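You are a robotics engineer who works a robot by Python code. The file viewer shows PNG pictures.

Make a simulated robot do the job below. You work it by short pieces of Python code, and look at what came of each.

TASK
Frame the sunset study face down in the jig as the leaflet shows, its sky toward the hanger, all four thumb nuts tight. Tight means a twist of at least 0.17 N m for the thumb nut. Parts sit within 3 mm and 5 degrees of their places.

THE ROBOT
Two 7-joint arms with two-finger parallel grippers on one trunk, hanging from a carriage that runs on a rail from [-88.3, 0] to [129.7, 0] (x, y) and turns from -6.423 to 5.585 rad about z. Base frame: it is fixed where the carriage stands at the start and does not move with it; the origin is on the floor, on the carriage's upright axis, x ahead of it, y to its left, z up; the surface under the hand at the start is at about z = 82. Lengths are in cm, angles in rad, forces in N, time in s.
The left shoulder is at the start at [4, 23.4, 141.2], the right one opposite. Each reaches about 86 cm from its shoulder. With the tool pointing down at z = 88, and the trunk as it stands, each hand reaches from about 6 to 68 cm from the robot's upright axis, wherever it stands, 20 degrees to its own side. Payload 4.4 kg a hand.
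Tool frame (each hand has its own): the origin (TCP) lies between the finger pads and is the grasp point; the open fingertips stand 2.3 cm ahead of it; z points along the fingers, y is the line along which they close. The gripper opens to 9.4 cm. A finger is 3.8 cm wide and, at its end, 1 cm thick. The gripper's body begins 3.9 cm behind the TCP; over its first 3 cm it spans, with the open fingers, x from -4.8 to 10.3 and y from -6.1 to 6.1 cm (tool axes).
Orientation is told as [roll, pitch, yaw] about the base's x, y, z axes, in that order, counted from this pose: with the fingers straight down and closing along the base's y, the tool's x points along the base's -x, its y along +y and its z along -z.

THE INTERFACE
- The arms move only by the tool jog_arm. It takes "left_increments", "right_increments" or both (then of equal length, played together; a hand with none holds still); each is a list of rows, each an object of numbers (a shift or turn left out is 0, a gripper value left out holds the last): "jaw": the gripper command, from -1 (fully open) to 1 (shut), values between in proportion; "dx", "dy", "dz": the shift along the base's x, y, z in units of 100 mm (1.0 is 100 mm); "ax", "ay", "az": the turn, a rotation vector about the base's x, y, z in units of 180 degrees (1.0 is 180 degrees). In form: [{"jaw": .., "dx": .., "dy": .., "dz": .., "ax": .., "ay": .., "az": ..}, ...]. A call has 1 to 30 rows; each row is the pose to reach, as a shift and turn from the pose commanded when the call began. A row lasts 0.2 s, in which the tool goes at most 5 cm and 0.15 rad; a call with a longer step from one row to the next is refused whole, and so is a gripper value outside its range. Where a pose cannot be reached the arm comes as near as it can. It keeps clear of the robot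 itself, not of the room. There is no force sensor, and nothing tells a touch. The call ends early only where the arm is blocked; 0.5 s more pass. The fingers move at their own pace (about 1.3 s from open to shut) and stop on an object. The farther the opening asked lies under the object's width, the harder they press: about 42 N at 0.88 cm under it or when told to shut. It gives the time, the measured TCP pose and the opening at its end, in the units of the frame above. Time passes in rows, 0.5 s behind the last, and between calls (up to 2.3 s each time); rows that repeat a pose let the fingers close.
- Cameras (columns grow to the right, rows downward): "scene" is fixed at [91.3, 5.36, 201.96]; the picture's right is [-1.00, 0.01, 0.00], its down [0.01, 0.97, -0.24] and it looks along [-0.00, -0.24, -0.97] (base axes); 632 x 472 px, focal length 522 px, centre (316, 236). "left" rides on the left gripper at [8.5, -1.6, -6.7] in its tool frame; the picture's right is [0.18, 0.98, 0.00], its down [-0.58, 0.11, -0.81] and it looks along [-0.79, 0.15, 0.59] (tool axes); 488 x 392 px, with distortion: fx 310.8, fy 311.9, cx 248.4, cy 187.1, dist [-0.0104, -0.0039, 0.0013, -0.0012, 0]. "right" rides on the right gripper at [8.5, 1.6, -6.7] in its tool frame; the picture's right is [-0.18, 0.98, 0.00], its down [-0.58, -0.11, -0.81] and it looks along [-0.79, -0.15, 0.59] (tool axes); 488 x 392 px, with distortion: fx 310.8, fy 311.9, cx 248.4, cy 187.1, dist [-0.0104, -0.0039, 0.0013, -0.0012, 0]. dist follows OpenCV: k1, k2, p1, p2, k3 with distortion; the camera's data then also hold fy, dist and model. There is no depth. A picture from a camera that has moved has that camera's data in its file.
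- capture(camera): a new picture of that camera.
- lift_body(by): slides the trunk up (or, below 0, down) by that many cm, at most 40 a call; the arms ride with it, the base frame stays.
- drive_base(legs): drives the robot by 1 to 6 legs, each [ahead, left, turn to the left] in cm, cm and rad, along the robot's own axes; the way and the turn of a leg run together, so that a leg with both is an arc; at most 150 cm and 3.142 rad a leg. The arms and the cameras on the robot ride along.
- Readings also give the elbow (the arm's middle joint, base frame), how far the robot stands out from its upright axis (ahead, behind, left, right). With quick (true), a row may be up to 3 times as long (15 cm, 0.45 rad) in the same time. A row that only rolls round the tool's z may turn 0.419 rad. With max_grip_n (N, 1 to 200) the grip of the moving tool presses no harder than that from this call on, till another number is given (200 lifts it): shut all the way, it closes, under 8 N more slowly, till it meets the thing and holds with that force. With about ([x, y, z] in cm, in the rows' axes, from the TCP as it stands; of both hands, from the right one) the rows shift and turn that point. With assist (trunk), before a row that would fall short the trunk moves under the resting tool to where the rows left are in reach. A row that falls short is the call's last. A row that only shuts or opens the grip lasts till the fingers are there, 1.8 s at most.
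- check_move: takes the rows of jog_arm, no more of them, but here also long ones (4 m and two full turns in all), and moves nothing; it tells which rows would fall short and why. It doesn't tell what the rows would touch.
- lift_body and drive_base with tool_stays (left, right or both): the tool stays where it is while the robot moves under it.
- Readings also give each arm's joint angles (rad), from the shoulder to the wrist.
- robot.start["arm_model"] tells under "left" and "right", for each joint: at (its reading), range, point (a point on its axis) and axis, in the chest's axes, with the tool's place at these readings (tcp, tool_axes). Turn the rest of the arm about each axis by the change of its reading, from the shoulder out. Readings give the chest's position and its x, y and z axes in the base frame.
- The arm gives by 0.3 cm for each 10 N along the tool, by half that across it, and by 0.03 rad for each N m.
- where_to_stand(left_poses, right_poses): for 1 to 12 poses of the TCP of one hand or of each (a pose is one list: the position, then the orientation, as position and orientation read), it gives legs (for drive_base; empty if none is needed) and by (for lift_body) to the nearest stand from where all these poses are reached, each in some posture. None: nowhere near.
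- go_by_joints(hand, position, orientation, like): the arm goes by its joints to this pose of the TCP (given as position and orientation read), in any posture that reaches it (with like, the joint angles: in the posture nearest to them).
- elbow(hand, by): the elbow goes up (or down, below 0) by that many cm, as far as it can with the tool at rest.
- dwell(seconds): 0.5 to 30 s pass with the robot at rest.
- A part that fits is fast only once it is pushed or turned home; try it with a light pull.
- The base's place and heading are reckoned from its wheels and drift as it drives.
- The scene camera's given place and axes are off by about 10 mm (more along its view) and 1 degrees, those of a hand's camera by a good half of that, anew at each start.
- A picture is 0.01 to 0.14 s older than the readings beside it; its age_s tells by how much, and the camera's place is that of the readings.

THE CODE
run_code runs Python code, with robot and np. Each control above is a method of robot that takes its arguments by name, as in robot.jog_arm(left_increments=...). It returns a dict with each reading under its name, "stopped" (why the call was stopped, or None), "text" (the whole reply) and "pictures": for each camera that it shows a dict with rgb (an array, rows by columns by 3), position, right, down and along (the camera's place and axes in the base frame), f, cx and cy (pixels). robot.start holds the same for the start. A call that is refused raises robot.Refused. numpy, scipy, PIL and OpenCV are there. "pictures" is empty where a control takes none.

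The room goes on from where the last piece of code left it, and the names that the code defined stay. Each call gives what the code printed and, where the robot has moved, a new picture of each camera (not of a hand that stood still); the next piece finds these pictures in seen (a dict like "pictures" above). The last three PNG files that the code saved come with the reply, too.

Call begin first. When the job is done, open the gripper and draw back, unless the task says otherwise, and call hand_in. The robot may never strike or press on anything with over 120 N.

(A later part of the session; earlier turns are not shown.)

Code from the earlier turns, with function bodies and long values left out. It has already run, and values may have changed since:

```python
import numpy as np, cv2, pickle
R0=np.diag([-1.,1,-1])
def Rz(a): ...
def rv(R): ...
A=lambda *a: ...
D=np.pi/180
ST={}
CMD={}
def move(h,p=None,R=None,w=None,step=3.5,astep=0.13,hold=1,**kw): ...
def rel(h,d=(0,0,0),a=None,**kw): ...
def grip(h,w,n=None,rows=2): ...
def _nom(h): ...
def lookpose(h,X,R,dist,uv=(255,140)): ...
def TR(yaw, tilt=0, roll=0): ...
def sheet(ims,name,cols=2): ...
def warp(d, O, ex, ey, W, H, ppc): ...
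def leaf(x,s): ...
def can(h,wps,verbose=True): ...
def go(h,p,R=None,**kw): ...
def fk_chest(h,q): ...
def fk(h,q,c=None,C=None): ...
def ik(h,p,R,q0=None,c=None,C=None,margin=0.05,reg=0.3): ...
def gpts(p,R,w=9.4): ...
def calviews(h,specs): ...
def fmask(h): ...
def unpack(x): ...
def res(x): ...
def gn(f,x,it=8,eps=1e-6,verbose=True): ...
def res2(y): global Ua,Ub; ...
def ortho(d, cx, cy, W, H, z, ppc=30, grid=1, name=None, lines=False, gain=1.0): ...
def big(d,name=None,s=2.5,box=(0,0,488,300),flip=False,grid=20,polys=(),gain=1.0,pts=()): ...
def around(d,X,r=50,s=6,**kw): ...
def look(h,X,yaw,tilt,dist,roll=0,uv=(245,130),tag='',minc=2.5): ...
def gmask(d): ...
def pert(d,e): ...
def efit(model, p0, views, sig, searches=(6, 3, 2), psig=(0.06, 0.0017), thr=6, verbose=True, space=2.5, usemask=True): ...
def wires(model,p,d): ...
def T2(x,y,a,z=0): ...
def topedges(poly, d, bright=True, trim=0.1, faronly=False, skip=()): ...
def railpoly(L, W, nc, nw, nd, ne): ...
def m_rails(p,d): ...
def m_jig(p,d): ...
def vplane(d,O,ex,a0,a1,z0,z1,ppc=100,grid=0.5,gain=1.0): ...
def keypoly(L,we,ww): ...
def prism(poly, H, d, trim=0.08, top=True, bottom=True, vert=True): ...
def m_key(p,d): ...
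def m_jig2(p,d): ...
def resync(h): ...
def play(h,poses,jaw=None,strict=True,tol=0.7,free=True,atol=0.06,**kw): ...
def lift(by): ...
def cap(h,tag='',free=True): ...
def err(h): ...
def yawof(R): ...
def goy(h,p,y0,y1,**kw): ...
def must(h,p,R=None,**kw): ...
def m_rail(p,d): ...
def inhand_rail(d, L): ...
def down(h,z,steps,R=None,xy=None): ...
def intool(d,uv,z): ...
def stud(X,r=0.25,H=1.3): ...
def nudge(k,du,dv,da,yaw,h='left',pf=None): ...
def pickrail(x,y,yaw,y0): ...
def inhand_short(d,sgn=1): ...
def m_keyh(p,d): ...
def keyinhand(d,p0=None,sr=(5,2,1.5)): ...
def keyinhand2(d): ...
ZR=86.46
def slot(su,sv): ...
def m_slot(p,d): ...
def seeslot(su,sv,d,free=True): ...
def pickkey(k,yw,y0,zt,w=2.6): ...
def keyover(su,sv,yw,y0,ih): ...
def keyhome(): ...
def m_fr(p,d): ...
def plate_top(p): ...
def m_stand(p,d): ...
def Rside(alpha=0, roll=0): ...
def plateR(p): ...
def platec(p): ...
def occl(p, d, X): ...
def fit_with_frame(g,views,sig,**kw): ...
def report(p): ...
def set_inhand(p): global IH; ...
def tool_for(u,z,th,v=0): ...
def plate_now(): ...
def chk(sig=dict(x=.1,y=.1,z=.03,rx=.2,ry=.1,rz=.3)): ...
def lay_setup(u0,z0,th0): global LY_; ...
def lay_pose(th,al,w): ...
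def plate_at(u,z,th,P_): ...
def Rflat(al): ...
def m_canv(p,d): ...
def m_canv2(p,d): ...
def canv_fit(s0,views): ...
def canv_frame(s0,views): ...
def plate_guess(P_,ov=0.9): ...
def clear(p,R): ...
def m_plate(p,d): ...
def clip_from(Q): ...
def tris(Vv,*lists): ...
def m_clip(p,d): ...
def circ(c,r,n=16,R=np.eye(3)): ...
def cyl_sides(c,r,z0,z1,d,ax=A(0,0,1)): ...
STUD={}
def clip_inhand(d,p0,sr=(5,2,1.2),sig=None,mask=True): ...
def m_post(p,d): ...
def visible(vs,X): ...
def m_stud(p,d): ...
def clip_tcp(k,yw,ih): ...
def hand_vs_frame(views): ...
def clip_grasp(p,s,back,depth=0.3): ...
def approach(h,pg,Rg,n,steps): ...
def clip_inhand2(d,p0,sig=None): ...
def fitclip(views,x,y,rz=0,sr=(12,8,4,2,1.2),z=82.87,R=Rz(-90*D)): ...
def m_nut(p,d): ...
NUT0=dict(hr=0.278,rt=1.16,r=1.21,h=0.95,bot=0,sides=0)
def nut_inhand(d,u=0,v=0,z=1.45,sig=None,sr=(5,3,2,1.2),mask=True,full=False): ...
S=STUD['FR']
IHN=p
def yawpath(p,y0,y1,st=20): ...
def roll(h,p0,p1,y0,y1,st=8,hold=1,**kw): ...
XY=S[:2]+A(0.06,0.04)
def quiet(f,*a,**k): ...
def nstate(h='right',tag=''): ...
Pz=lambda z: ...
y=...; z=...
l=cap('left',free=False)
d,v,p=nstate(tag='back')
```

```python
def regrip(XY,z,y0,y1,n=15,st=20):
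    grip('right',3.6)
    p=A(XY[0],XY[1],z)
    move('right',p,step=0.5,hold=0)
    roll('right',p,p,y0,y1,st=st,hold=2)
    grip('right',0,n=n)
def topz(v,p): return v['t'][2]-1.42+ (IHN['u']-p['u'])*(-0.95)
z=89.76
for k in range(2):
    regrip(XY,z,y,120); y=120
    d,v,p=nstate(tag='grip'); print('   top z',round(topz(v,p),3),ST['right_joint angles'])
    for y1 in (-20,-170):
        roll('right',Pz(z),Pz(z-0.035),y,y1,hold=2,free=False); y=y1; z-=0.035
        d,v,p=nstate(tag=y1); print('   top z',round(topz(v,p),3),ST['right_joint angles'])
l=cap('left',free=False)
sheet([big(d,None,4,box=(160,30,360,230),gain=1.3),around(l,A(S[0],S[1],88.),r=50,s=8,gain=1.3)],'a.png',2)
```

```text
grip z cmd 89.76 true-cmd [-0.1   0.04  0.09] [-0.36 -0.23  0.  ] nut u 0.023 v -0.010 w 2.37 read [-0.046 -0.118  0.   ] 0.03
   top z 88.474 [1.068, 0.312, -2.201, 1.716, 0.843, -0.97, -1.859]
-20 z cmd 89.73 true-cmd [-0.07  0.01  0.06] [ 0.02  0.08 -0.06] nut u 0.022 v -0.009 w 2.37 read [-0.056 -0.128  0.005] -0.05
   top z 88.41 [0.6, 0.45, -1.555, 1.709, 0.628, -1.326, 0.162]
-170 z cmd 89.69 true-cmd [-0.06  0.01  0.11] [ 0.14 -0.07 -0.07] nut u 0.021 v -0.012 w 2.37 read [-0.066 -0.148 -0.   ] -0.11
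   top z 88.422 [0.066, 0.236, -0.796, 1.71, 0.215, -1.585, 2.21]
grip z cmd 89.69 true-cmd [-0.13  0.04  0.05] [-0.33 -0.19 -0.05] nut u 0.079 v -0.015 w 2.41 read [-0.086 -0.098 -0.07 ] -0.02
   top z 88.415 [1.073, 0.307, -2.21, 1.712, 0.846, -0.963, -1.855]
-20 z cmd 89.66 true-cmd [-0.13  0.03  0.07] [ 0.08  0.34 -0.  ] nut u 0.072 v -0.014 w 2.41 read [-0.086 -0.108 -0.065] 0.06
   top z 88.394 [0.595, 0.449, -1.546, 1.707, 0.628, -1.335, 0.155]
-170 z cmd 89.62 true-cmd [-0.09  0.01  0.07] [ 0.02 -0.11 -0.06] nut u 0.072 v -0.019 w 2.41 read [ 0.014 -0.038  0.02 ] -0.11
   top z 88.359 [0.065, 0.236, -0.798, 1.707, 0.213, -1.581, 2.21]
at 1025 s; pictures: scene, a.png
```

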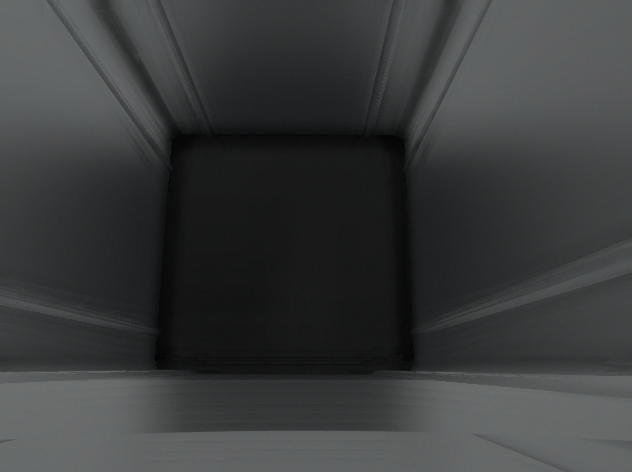

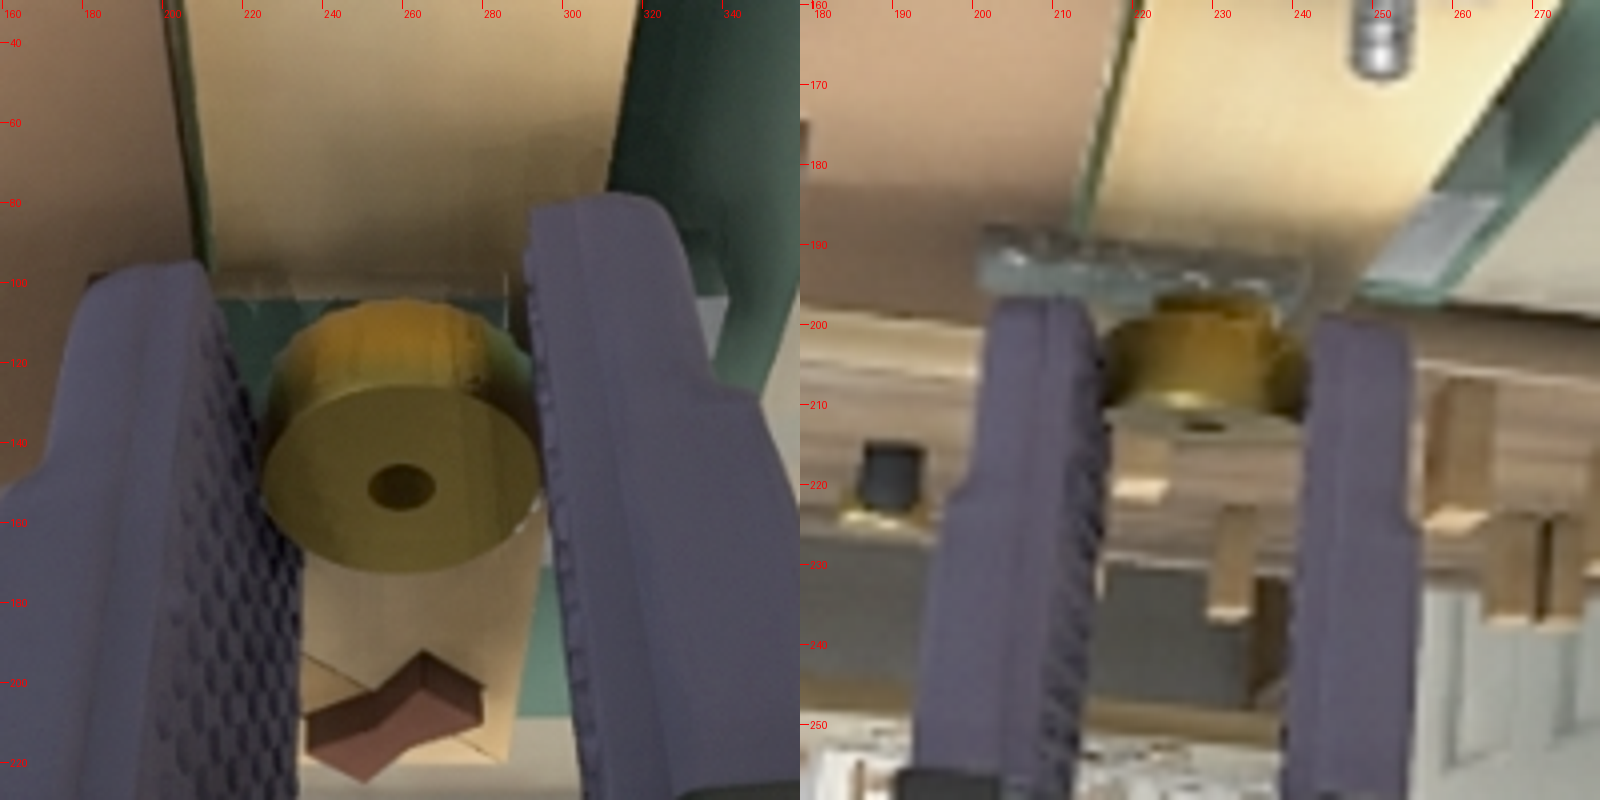

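```python
LOG=[]
def yawlag(v,d): return rv(v['R']@d['cmd'][1].T)[2]/D
def strokes(XY,z,y,nmax,ys=(50,-20,-95,-170),y0=120,n=15,thr=0.22):
    Pz=lambda z:A(XY[0],XY[1],z)
    for k in range(nmax):
        regrip(XY,z,y,y0,n=n); y=y0; out=[]
        for y1 in ys:
            dz=0.08*abs(y1-y)/360
            roll('right',Pz(z),Pz(z-dz),y,y1,hold=2,free=False); y=y1; z-=dz
            d,v,p=quiet(nstate); lag=yawlag(v,d); rd=err('right')[1][2]
            LOG.append((y1,lag,rd,topz(v,p))); out.append('%d: lag %.2f/%.2f top %.2f w %.2f'%(y1,lag,rd,topz(v,p),ST['right_grip_width']))
            if lag>thr and rd>thr-0.08:
                print(' | '.join(out),'STOP'); return z,y,d,True
        print(' | '.join(out))
    return z,y,d,False
z+=0.06
z,y,d,hit=strokes(XY,z,y,4)
l=cap('left',free=False)
sheet([big(d,None,4,box=(160,30,360,230),gain=1.3),around(l,A(S[0],S[1],88.),r=50,s=8,gain=1.3)],'a.png',2)
```

```text
50: lag -0.23/-0.27 top 88.30 w 2.38 | -20: lag -0.15/-0.11 top 88.32 w 2.38 | -95: lag -0.12/-0.17 top 88.32 w 2.38 | -170: lag 0.13/0.12 top 88.30 w 2.38
50: lag 0.00/0.08 top 88.28 w 2.42 | -20: lag -0.23/-0.17 top 88.31 w 2.42 | -95: lag 0.02/0.00 top 88.31 w 2.42 | -170: lag 0.19/0.12 top 88.24 w 2.35
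50: lag 0.28/0.13 top 88.29 w 2.39 | -20: lag 0.05/0.00 top 88.24 w 2.39 | -95: lag 0.08/-0.05 top 88.17 w 2.38 | -170: lag 0.58/0.35 top 88.11 w 2.40 STOP
at 1075 s; pictures: scene, a.png
```

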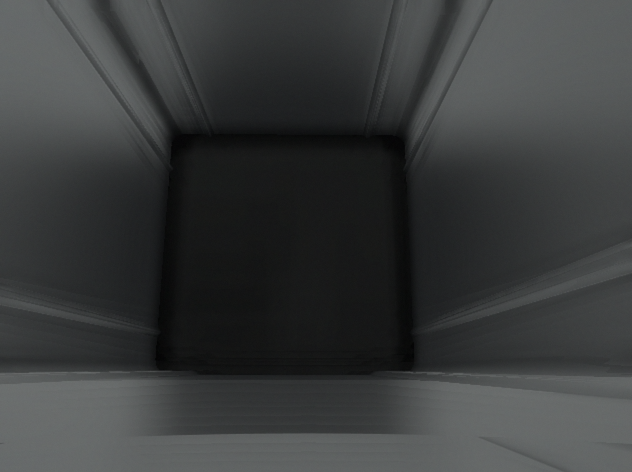

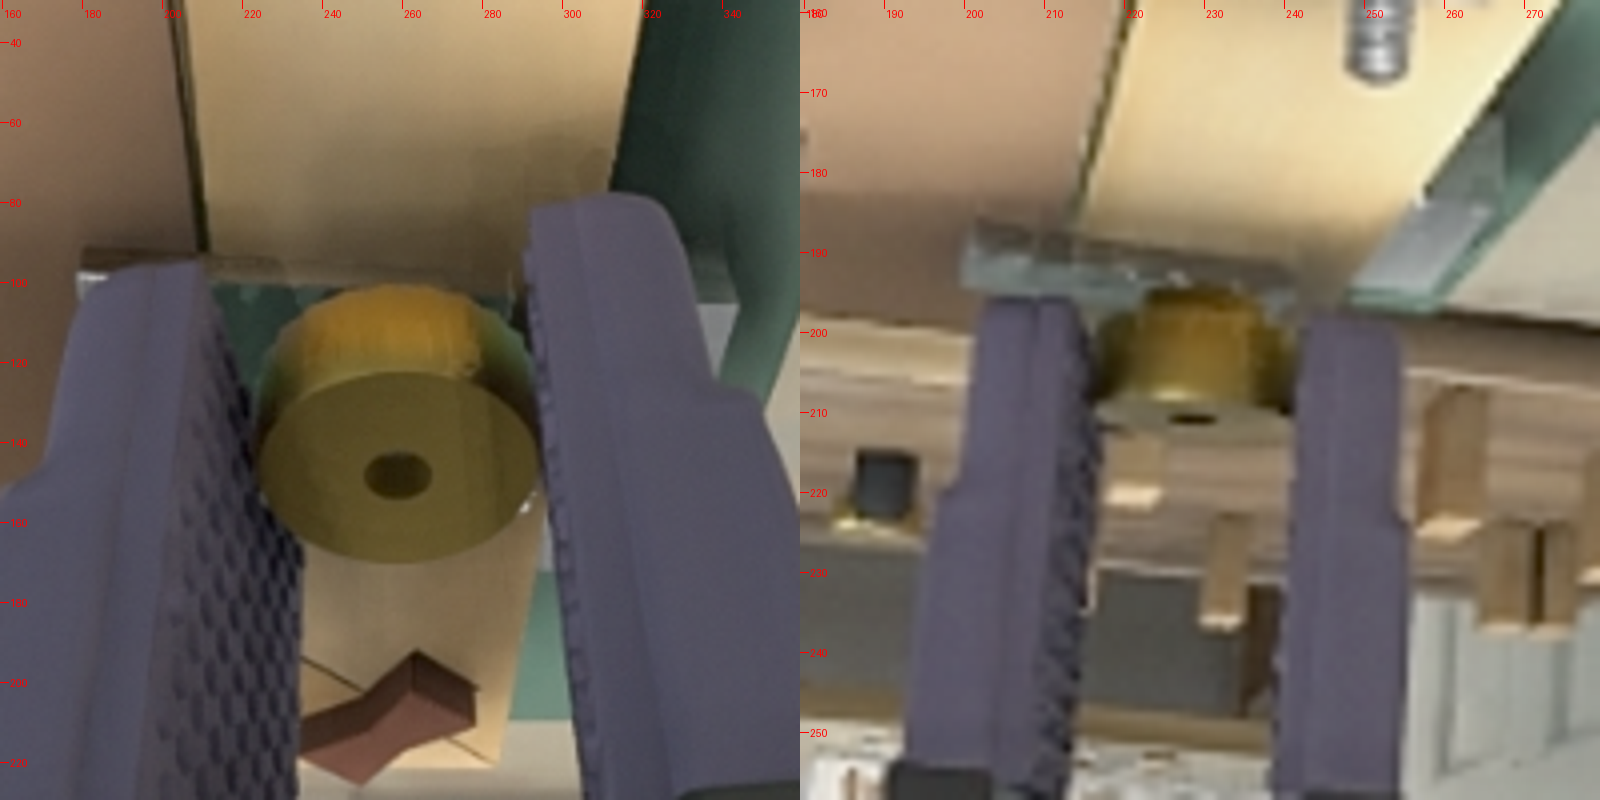

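```python
d,v,p=nstate()
grip('right',3.6)
d,v,p=nstate(tag='open')
rel('right',(0,0,3),step=1)
roll('right',CMD['right'][0],CMD['right'][0],y,-90,hold=2); y=-90
a=cap('right')
must('right',A(S[0],S[1]-2.5,93),TR(-90,25),hold=2); b=cap('right')
vs,m=hand_vs_frame([a,b])
def m_tail(p,d):
    # clip turned by a about its stud
    Sx=A(p['x'],p['y'],p['z']); Rm=Rz((p['yaw0']+p['a'])*D)  # local +x: toward the tail
    T=lambda u,w:Sx+Rm@A(u,w,0); W=0.785; e=2.79
    return [(T(1.3,W),T(e-.1,W),None,True),(T(1.3,-W),T(e-.1,-W),None,True),(T(e,-W+.1),T(e,W-.1),None,True)]
def clip_angle(k,views,a0=0,sr=(5,3,2,1.2)):
    Sx=STUD[k]
    p,_=efit(m_tail,dict(x=Sx[0],y=Sx[1],z=ZR+0.32,yaw0=(90 if k[0]=='F' else -90)-0.15,a=a0),views,dict(x=.04,y=.06,a=8),searches=sr,psig=(0.01,0.0003),space=1.0); return p
pc=clip_angle('FR',vs)
sheet([big(v,None,4,box=(160,0,360,200),polys=wires(m_tail,pc,v),gain=1.3) for v in vs],'a.png',2)
```

```text
z cmd 89.49 true-cmd [-0.07 -0.02  0.1 ] [0.18 0.19 0.58] nut u -0.074 v -0.025 w 2.4 read [-0.096 -0.038 -0.017] 0.35
open z cmd 89.49 true-cmd [-0.02 -0.04  0.01] [ 0.07 -0.25  0.16] nut u 0.021 v -0.067 w 3.61 read [-0.026 -0.018 -0.047] 0.06
n 696 med px 0.08 k=0.000(1.000)
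true-cmd [-0.022  0.037  0.068] [-0.042  0.148  0.055]
true-cmd [0.023 0.015 0.171] [ 0.131 -0.206  0.164]
n 152 med px 0.31 x=85.147(0.017) y=-31.621(0.012) a=-5.352(0.452)
at 1082 s; pictures: scene, right, a.png
```

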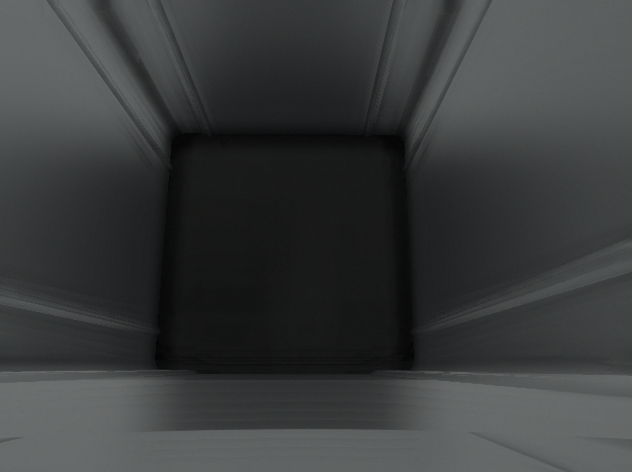

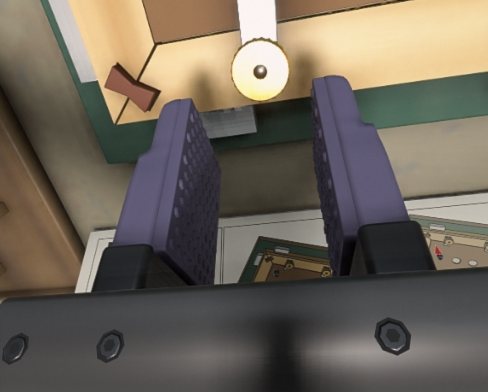

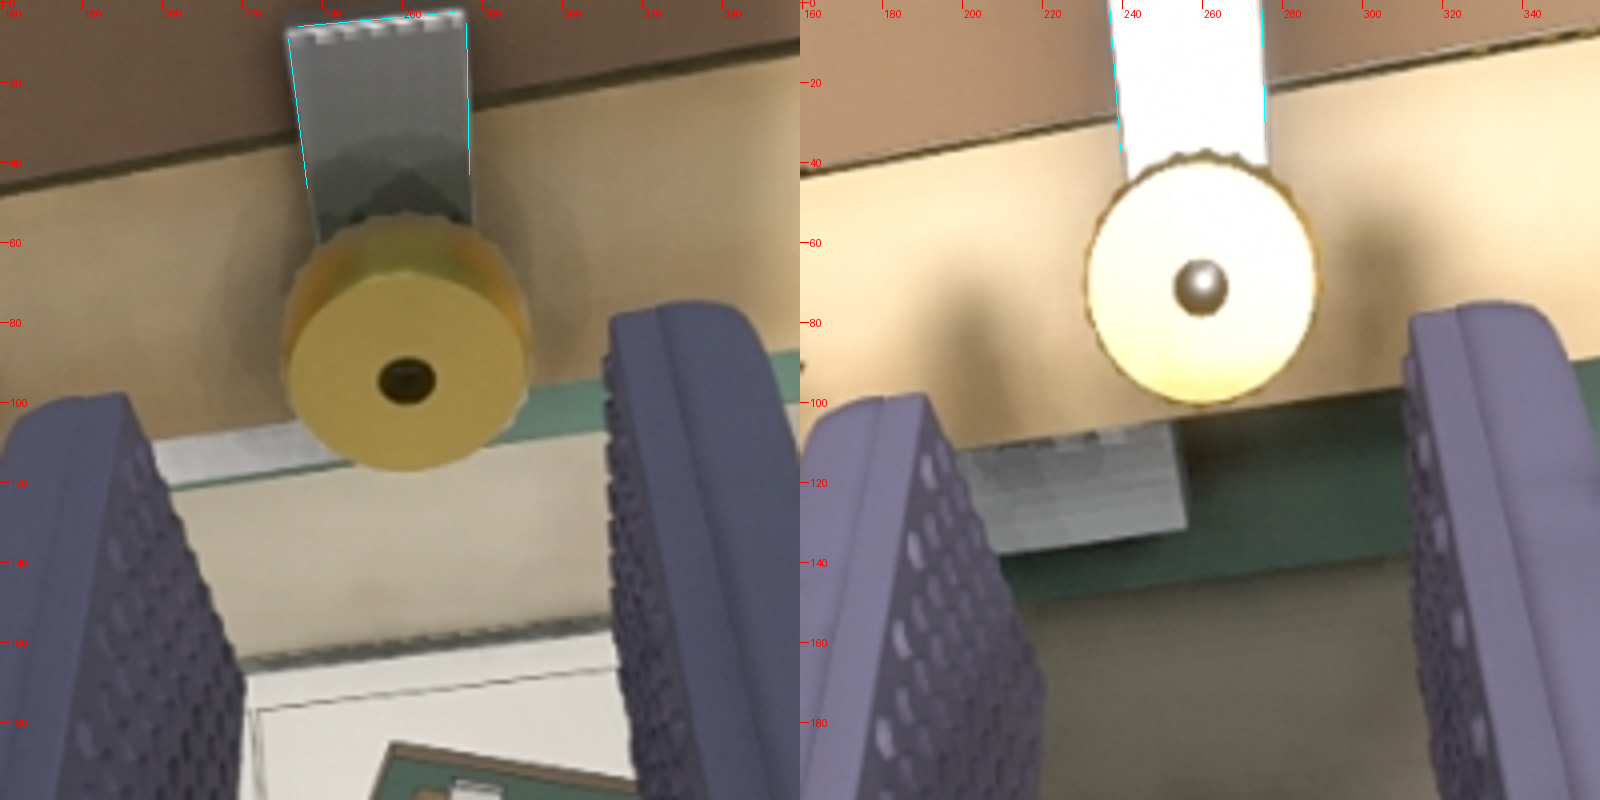

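```python
pn_,_=efit(m_nut,dict(NUT0,x=S[0],y=S[1],z=88.15),vs,dict(x=.2,y=.2,z=.3),searches=(4,2,1.2),psig=(0.005,0.0001),space=1.0)
l=cap('left')
around(l,A(S[0],S[1],87.5),r=30,s=14,gain=1.3).save('a.png')
for r in LOG: print(np.round(r,2))
```

```text
n 199 med px 0.11 x=85.241(0.006) y=-31.572(0.009) z=88.227(0.016)
[50.   -0.23 -0.27 88.3 ]
[-20.    -0.15  -0.11  88.32]
[-95.    -0.12  -0.17  88.32]
[-170.      0.13    0.12   88.3 ]
[50.    0.    0.08 88.28]
[-20.    -0.23  -0.17  88.31]
[-95.     0.02   0.    88.31]
[-170.      0.19    0.12   88.24]
[50.    0.28  0.13 88.29]
[-20.     0.05   0.    88.24]
[-95.     0.08  -0.05  88.17]
[-170.      0.58    0.35   88.11]
at 1082 s; pictures: a.png
```

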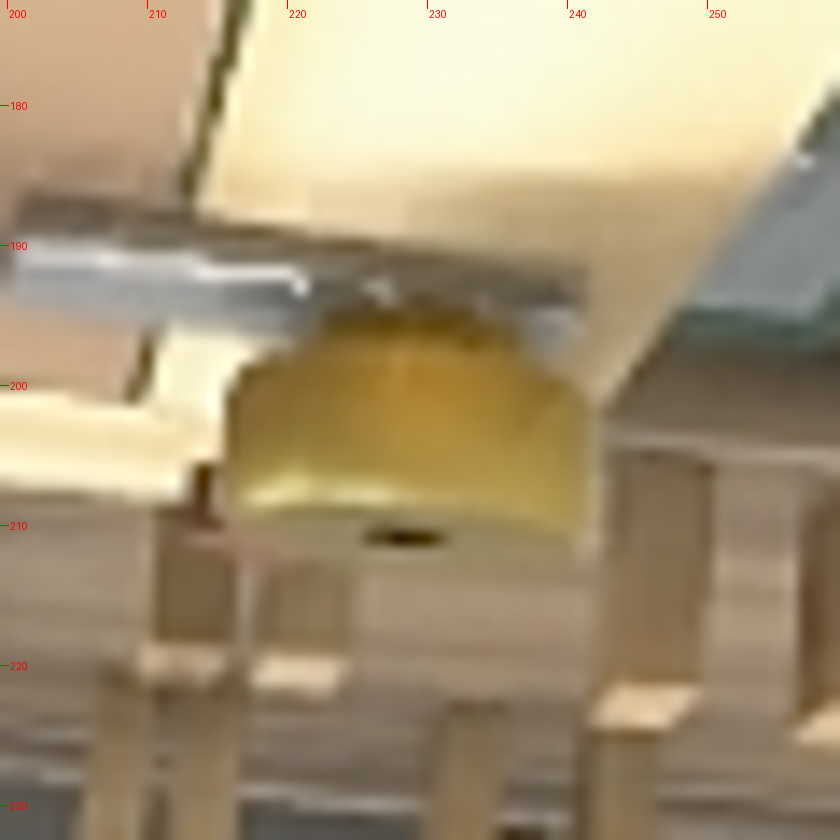

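```python
must('right',A(76,-28,99),TR(-90))
RL2=TR(-180,-15); pl2=A(90.5,-31.0,90.2)
print(clear(pl2,RL2)); 
Rl=RL2@R0
for nm,q in dict(tip1=(1.9,5.7,-2.3),tip2=(-1.9,5.7,-2.3),tip3=(-1.9,-5.7,-2.3),body=(-10.3,0,3.9),cam=(-8.5,-1.6,6.7)).items(): print(nm,pl2+Rl@A(*q))
```

```text
-0.013385586159643026
tip1 [ 88.069 -36.7    88.47 ]
tip2 [ 91.74  -36.7    87.487]
tip3 [ 91.74  -25.3    87.487]
body [101.458 -31.     91.301]
cam [100.444 -29.4    94.472]
at 1083 s; pictures: scene, right
```

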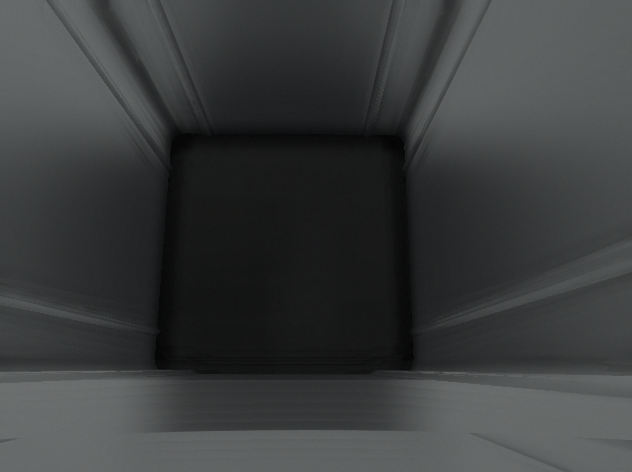

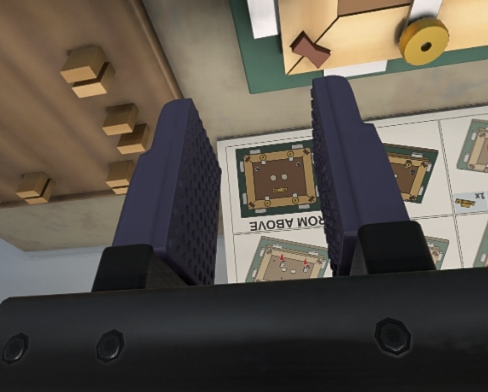

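```python
grip('right',9.3)
Rs=TR(0,-35); ps=A(83,-31.0,90.8)
print(can('right',[(A(78,-29,99),TR(-45,-15)),(ps+A(0,0,6),Rs),(ps,Rs)]),clear(ps,Rs))
must('right',A(78,-29,99),TR(-45,-15)); must('right',ps+A(0,0,6),Rs); must('right',ps,Rs,hold=2)
s1=cap('right'); vs1,m=hand_vs_frame([s1])
X=A(85.2,-31.6,0)
pol=[np.array(circ(X+A(0,0,zz),r,32)) for zz,r in ((86.78,0.75),(88.23,1.16))]
big(vs1[0],'a.png',10,box=(205,130,325,215),gain=1.3); big(vs1[0],'b.png',10,box=(205,130,325,215),gain=1.3,polys=pol)
```

```text
True 0.326155069068335
n 285 med px 0.11 k=0.000(1.000)
true-cmd [-0.161 -0.122 -0.047] [-0.247 -0.114  0.103]
at 1089 s; pictures: scene, right, a.png, b.png
```

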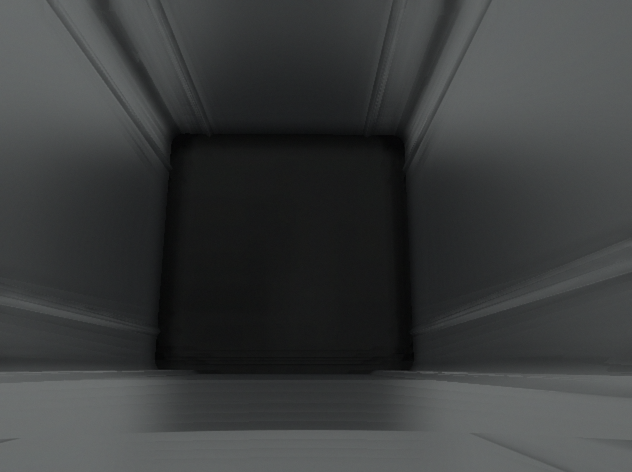

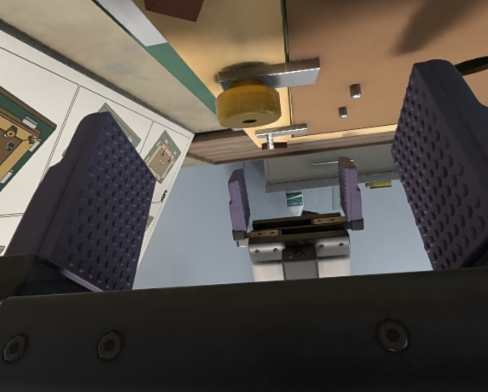

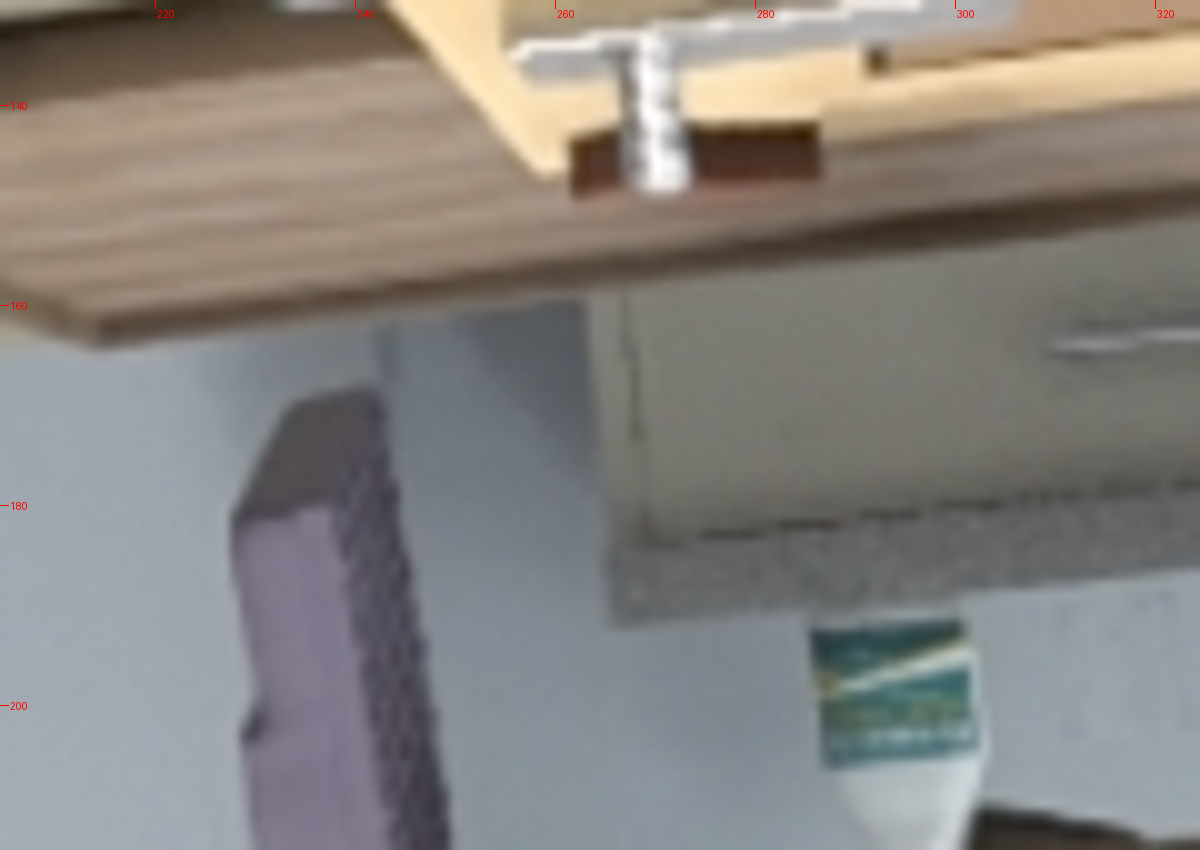

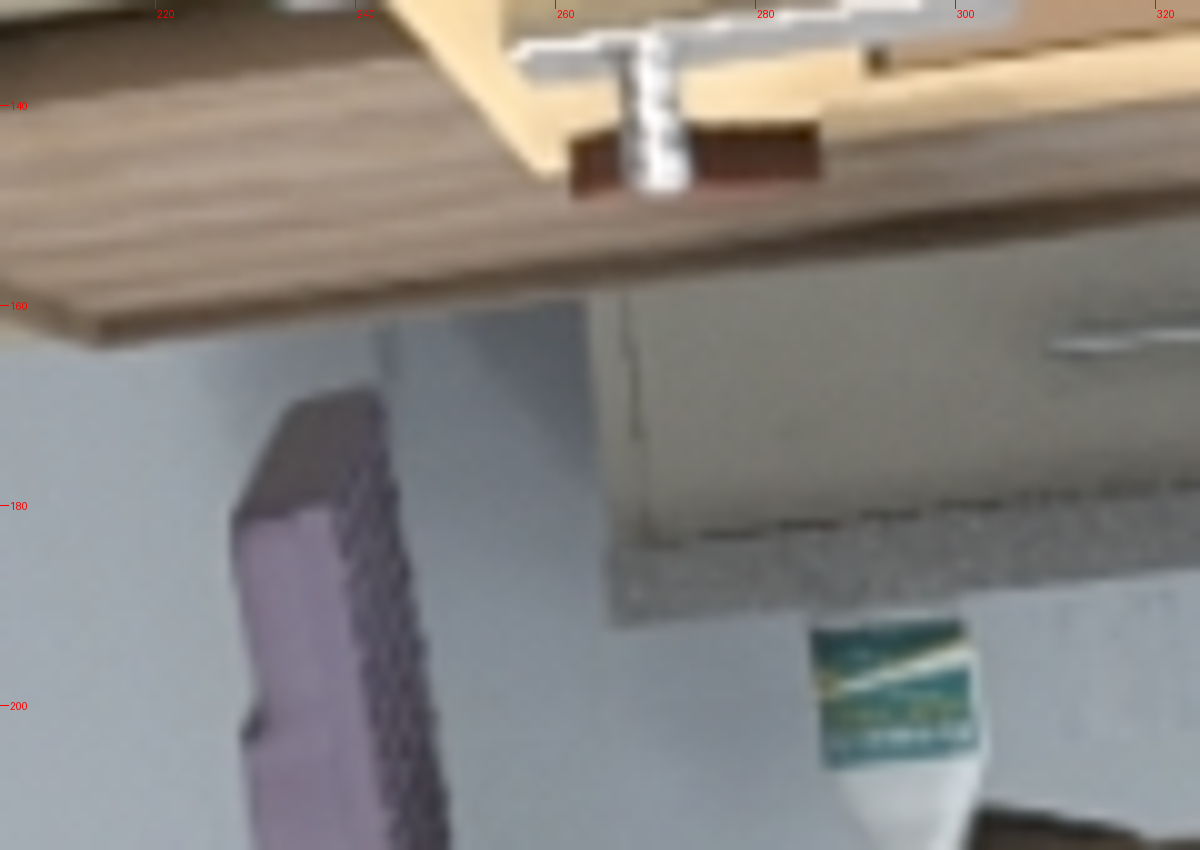

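```python
big(vs1[0],'a.png',10,box=(205,50,325,135),gain=1.5); big(vs1[0],'b.png',10,box=(205,50,325,135),gain=1.5,polys=pol)
```

```text
at 1089 s; pictures: a.png, b.png
```

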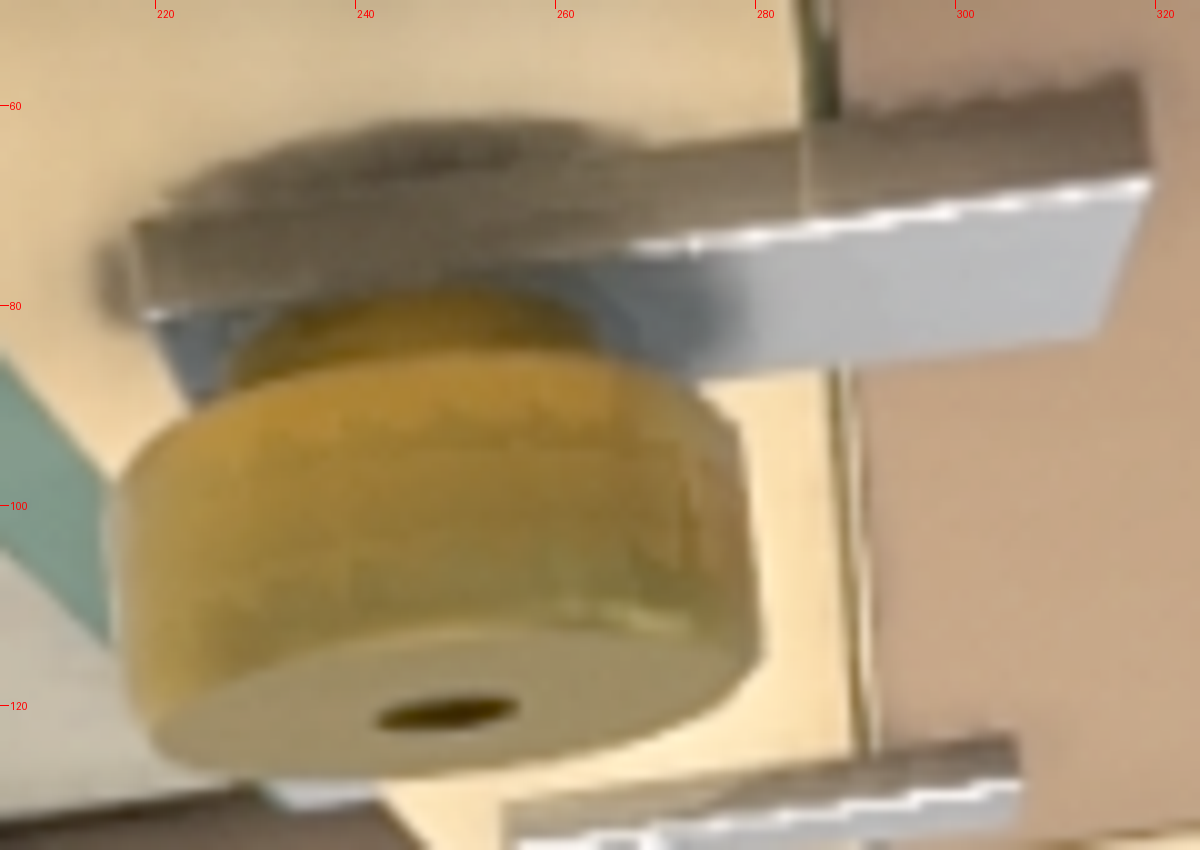

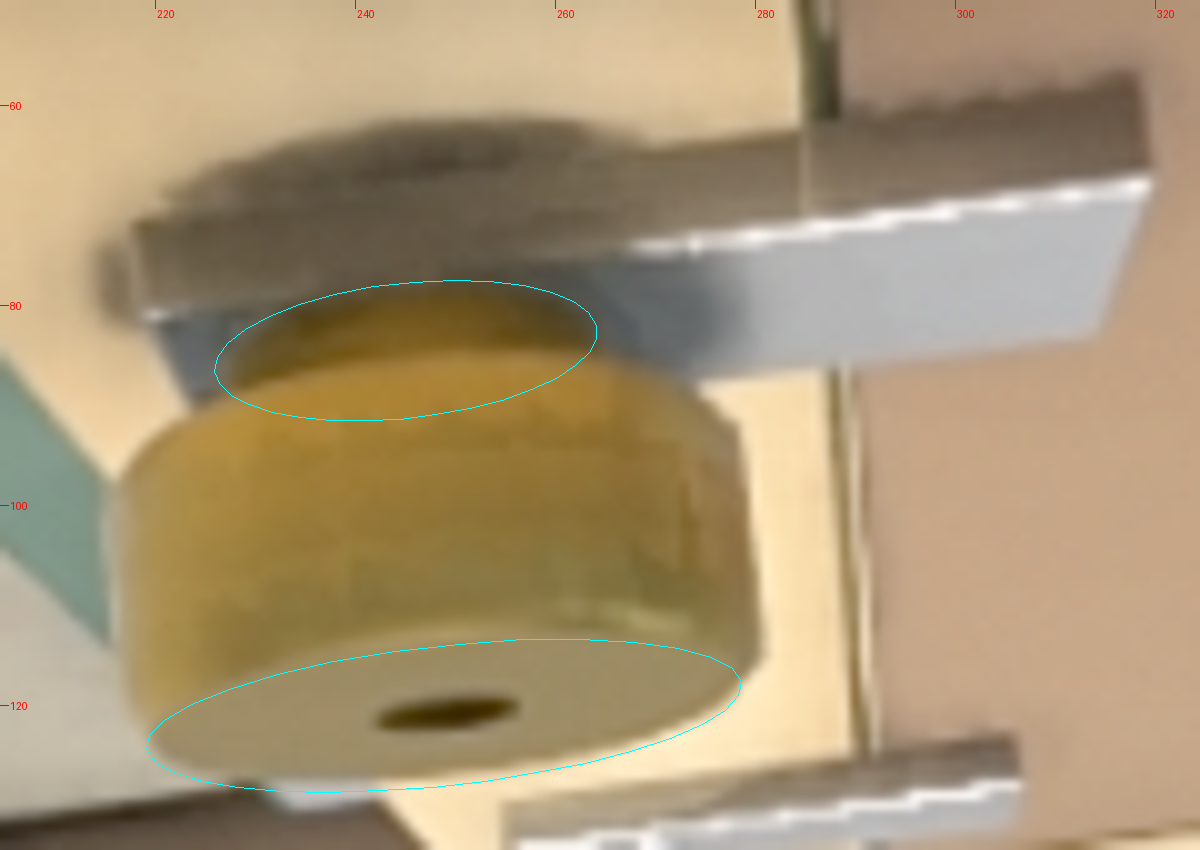

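```python
must('right',ps+A(0,0,5),Rs); grip('right',3.6)
XY=A(85.19,-31.60); z=89.55
must('right',A(XY[0],XY[1],94),TR(-60))
Pz=lambda z:A(XY[0],XY[1],z)
must('right',Pz(z+1.5),TR(-60)); move('right',Pz(z),step=0.6,hold=2); y=-60
CA={'FR':-5.5,'FL':0,'NL':0,'NR':0}
def cstate(k,tag=''):
    d,v,p=quiet(nstate); pc=quiet(clip_angle,k,[v],CA[k],(6,4,2,1.2)); CA[k]=pc['a']
    Rl=v['R']@R0; cn=v['t']+Rl@A(p['u'],p['v'],-1.42)
    print(tag,'lag %.2f/%.2f'%(yawlag(v,d),err('right')[1][2]),'clip %.1f (dx %.2f)'%(pc['a'],pc['x']-STUD[k][0]),'nut u %.2f v %.2f'%(p['u'],p['v']),'w',ST['right_grip_width'],'t-c',np.round(v['t']-d['cmd'][0],2),'q7',ST['right_joint angles'][6])
    return d,v,p,pc
d,v,p,pc=cstate('FR','open')
grip('right',0,n=15); ims=[]
d,v,p,pc=cstate('FR','shut'); ims.append(big(v,None,3,box=(170,20,350,200),polys=wires(m_tail,pc,v),gain=1.5))
for y1 in (-61,-62,-64,-68,-75,-85):
    roll('right',Pz(z),Pz(z),y,y1,st=2,hold=2,free=False); y=y1
    d,v,p,pc=cstate('FR',y1)
    if y1 in(-68,-85): ims.append(big(v,None,3,box=(170,20,350,200),polys=wires(m_tail,pc,v),gain=1.5))
sheet(ims,'a.png',3)
```

```text
open lag 0.19/0.18 clip -4.4 (dx 0.05) nut u -0.00 v 0.12 w 3.55 t-c [-0.07 -0.08  0.05] q7 0.724
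shut lag 0.10/0.18 clip -4.1 (dx -0.05) nut u -0.03 v -0.01 w 2.41 t-c [-0.05 -0.04  0.06] q7 0.724
-61 lag 0.20/0.15 clip -4.3 (dx -0.04) nut u -0.02 v -0.01 w 2.4 t-c [-0.04 -0.02  0.08] q7 0.737
-62 lag -0.06/-0.05 clip -4.3 (dx -0.05) nut u -0.02 v -0.01 w 2.4 t-c [-0.05 -0.02  0.06] q7 0.756
-64 lag 0.01/0.06 clip -4.5 (dx -0.06) nut u -0.01 v -0.01 w 2.36 t-c [-0.05 -0.02  0.06] q7 0.782
-68 lag 0.24/0.16 clip -4.5 (dx -0.05) nut u -0.00 v -0.01 w 2.36 t-c [-0.05 -0.01  0.07] q7 0.834
-75 lag 0.54/0.34 clip -4.8 (dx -0.02) nut u -0.08 v -0.01 w 2.37 t-c [-0.01 -0.07  0.08] q7 0.93
-85 lag 0.29/0.14 clip -4.6 (dx 0.01) nut u -0.06 v -0.01 w 2.4 t-c [-0.04 -0.07  0.06] q7 1.07
at 1107 s; pictures: scene, right, a.png
```

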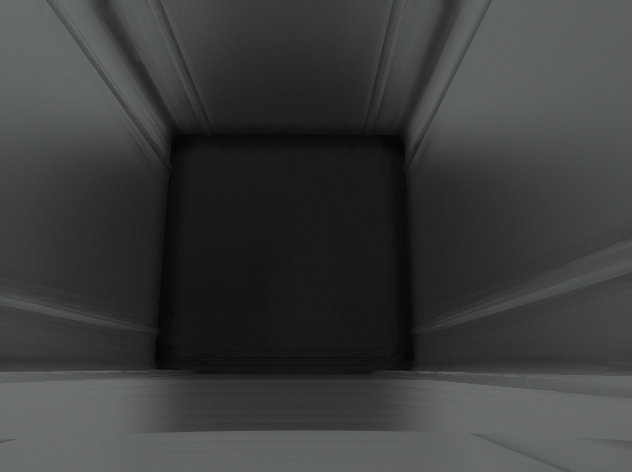

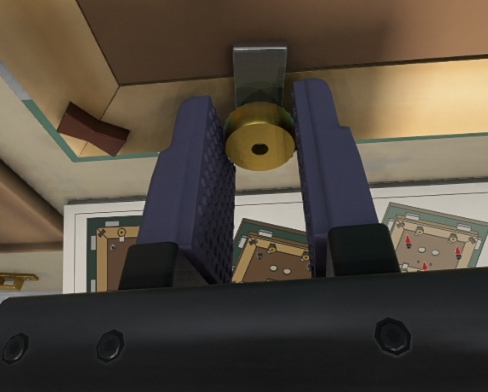

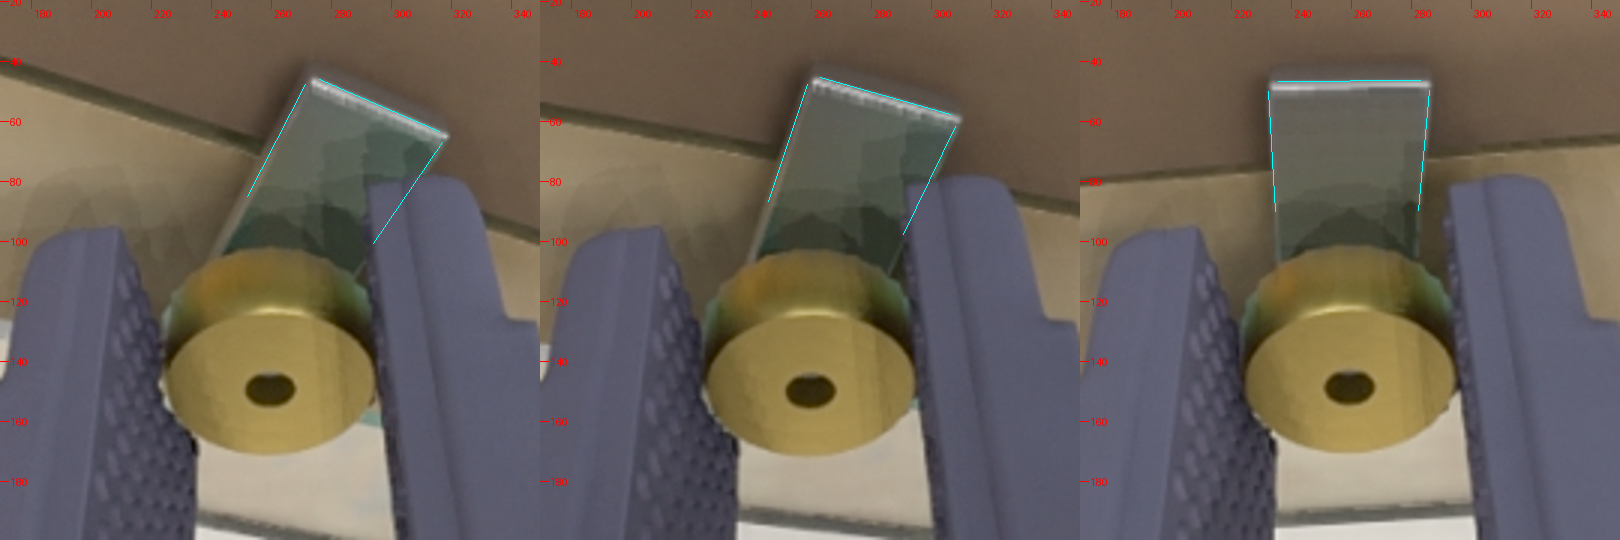

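```python
grip('right',3.4); roll('right',Pz(z),Pz(z),y,-65,hold=2); y=-65
d,v,p,pc=cstate('FR','open')
grip('right',0,n=28); ims=[]
d,v,p,pc=cstate('FR','shut'); ims.append(big(v,None,4,box=(190,30,330,180),gain=1.5))
for y1 in (-67,-70,-74,-78,-82,-86,-90,-95,-100):
    roll('right',Pz(z),Pz(z),y,y1,st=2,hold=2,free=False); y=y1
    d,v,p,pc=cstate('FR',y1)
    if y1 in(-78,-100): ims.append(big(v,None,4,box=(190,30,330,180),gain=1.5))
grip('right',3.4); d,v,p,pc=cstate('FR','open')
sheet(ims,'a.png',3)
```

```text
open lag 0.03/-0.09 clip -4.9 (dx -0.01) nut u 0.02 v -0.01 w 3.42 t-c [-0.04 -0.02  0.03] q7 0.801
shut lag 0.10/-0.03 clip -5.3 (dx -0.05) nut u 0.01 v -0.02 w 2.35 t-c [-0.04 -0.03  0.04] q7 0.799
-67 lag 0.32/0.19 clip -5.3 (dx -0.04) nut u 0.01 v -0.02 w 2.35 t-c [-0.04 -0.02  0.04] q7 0.824
-70 lag 0.36/0.16 clip -5.6 (dx -0.05) nut u 0.01 v -0.02 w 2.34 t-c [-0.03 -0.03  0.04] q7 0.866
-74 lag 0.44/0.32 clip -5.6 (dx -0.04) nut u 0.00 v -0.02 w 2.34 t-c [-0.04 -0.03  0.04] q7 0.922
-78 lag 0.46/0.19 clip -5.7 (dx -0.03) nut u 0.01 v -0.02 w 2.35 t-c [-0.04 -0.03  0.04] q7 0.976
-82 lag 0.58/0.35 clip -6.0 (dx -0.02) nut u 0.01 v -0.02 w 2.35 t-c [-0.04 -0.02  0.04] q7 1.028
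-86 lag 0.60/0.34 clip -6.1 (dx -0.00) nut u 0.01 v -0.02 w 2.35 t-c [-0.04 -0.03  0.03] q7 1.082
-90 lag 0.73/0.45 clip -6.4 (dx 0.04) nut u 0.01 v -0.02 w 2.35 t-c [-0.02 -0.03  0.05] q7 1.136
-95 lag 0.57/0.29 clip -6.9 (dx 0.01) nut u 0.01 v -0.02 w 2.35 t-c [-0.03 -0.03  0.04] q7 1.204
-100 lag 0.38/0.31 clip -6.9 (dx 0.08) nut u 0.01 v -0.02 w 2.35 t-c [-0.01 -0.02  0.06] q7 1.285
open lag 0.28/0.31 clip -6.8 (dx 0.05) nut u -0.13 v -0.00 w 3.45 t-c [-0.04 -0.03  0.16] q7 1.285
at 1121 s; pictures: scene, right, a.png
```

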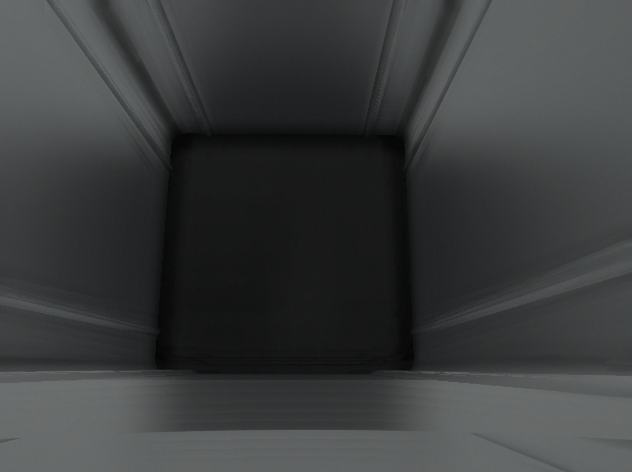

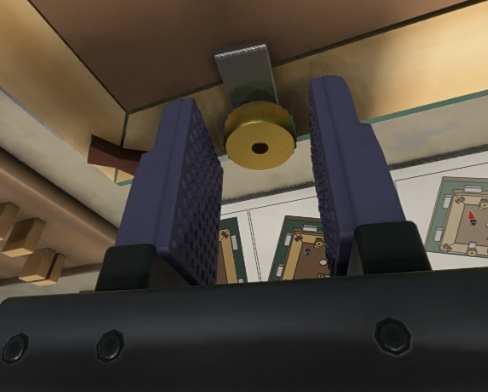

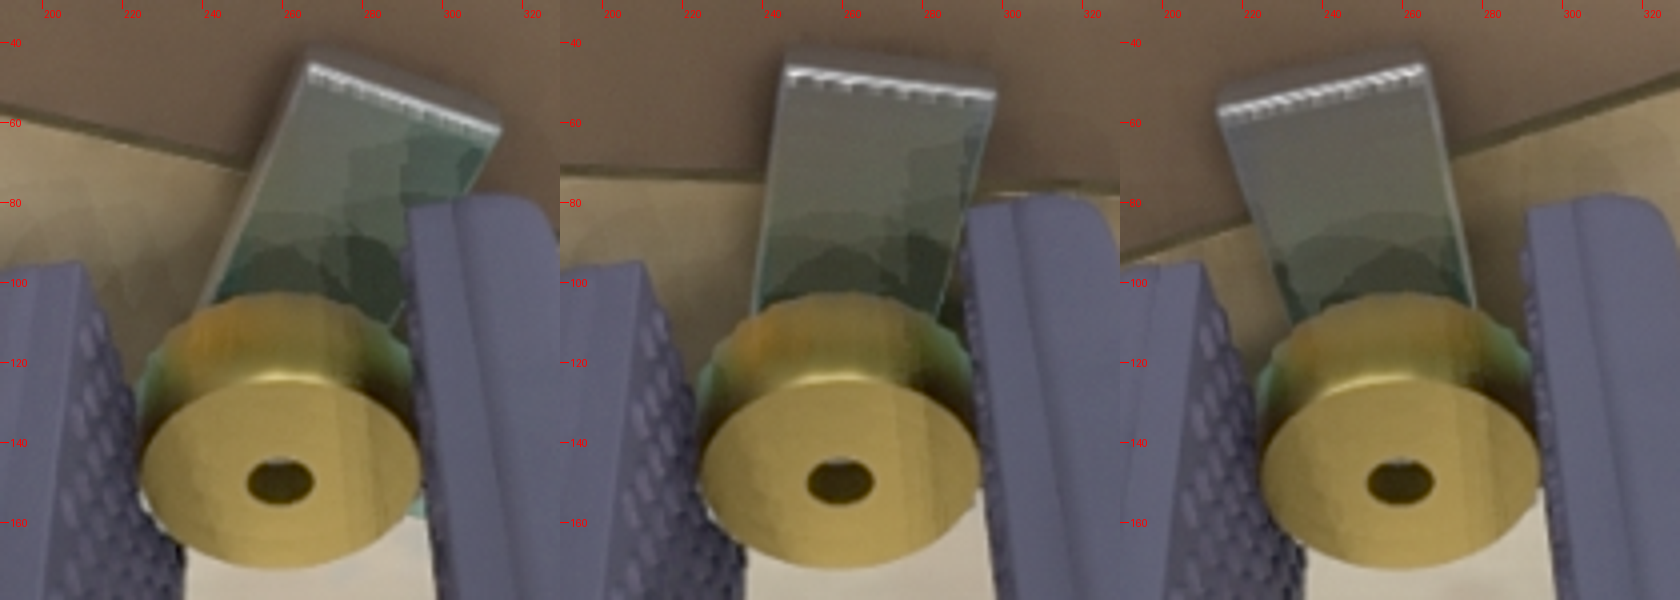

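```python
def rlag(): return err('right')[1][2]
def steps(y0,y1,dy,z,tag,cam=False,k='FR'):
    out=[]; y=y0
    while (y>y1+1e-6 if dy<0 else y<y1-1e-6):
        roll('right',Pz(z),Pz(z),y,y+dy,st=2.5,hold=1,free=False); y+=dy
        out.append((y,rlag(),ST['right_grip_width']))
    o=np.array(out); print(tag,'lag',np.round(o[:,1],2),'mean %.2f'%o[:,1].mean(),'w',o[:,2]); return y,o
z=89.48
move('right',Pz(z),step=0.5,hold=0)
roll('right',Pz(z),Pz(z),y,-50,hold=2); y=-50
y,o0=steps(y,-100,-5,z,'free')
roll('right',Pz(z),Pz(z),y,-50,hold=2); y=-50
grip('right',0,n=28)
y,o1=steps(y,-75,-5,z,'28N')
d,v,p,pc=cstate('FR',y)
if o1[:,1].mean()-o0[:,1].mean()<0.6:
    y,o2=steps(y,-100,-5,z,'28N')
    d,v,p,pc=cstate('FR',y)
grip('right',3.4); d,v,p,pc=cstate('FR','open')
```

```text
free lag [-0.06  0.07 -0.03  0.16  0.11  0.13  0.15  0.05  0.06  0.08] mean 0.07 w [3.45 3.45 3.45 3.45 3.45 3.45 3.45 3.45 3.45 3.45]
28N lag [0.4  0.3  0.2  0.1  0.74] mean 0.35 w [2.4  2.4  2.42 2.31 2.31]
-75 lag 1.25/0.74 clip -8.3 (dx -0.06) nut u 0.10 v -0.03 w 2.31 t-c [-0.05 -0.03  0.03] q7 0.929
28N lag [0.53 0.6  0.5  0.4  0.48] mean 0.50 w [2.31 2.32 2.37 2.37 2.36]
-100 lag 1.05/0.48 clip -8.5 (dx 0.05) nut u 0.06 v -0.02 w 2.36 t-c [-0.05 -0.06  0.04] q7 1.274
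open lag -0.03/-0.27 clip -8.5 (dx 0.05) nut u 0.06 v -0.02 w 3.45 t-c [-0.04 -0.05  0.04] q7 1.283
at 1142 s; pictures: scene
```

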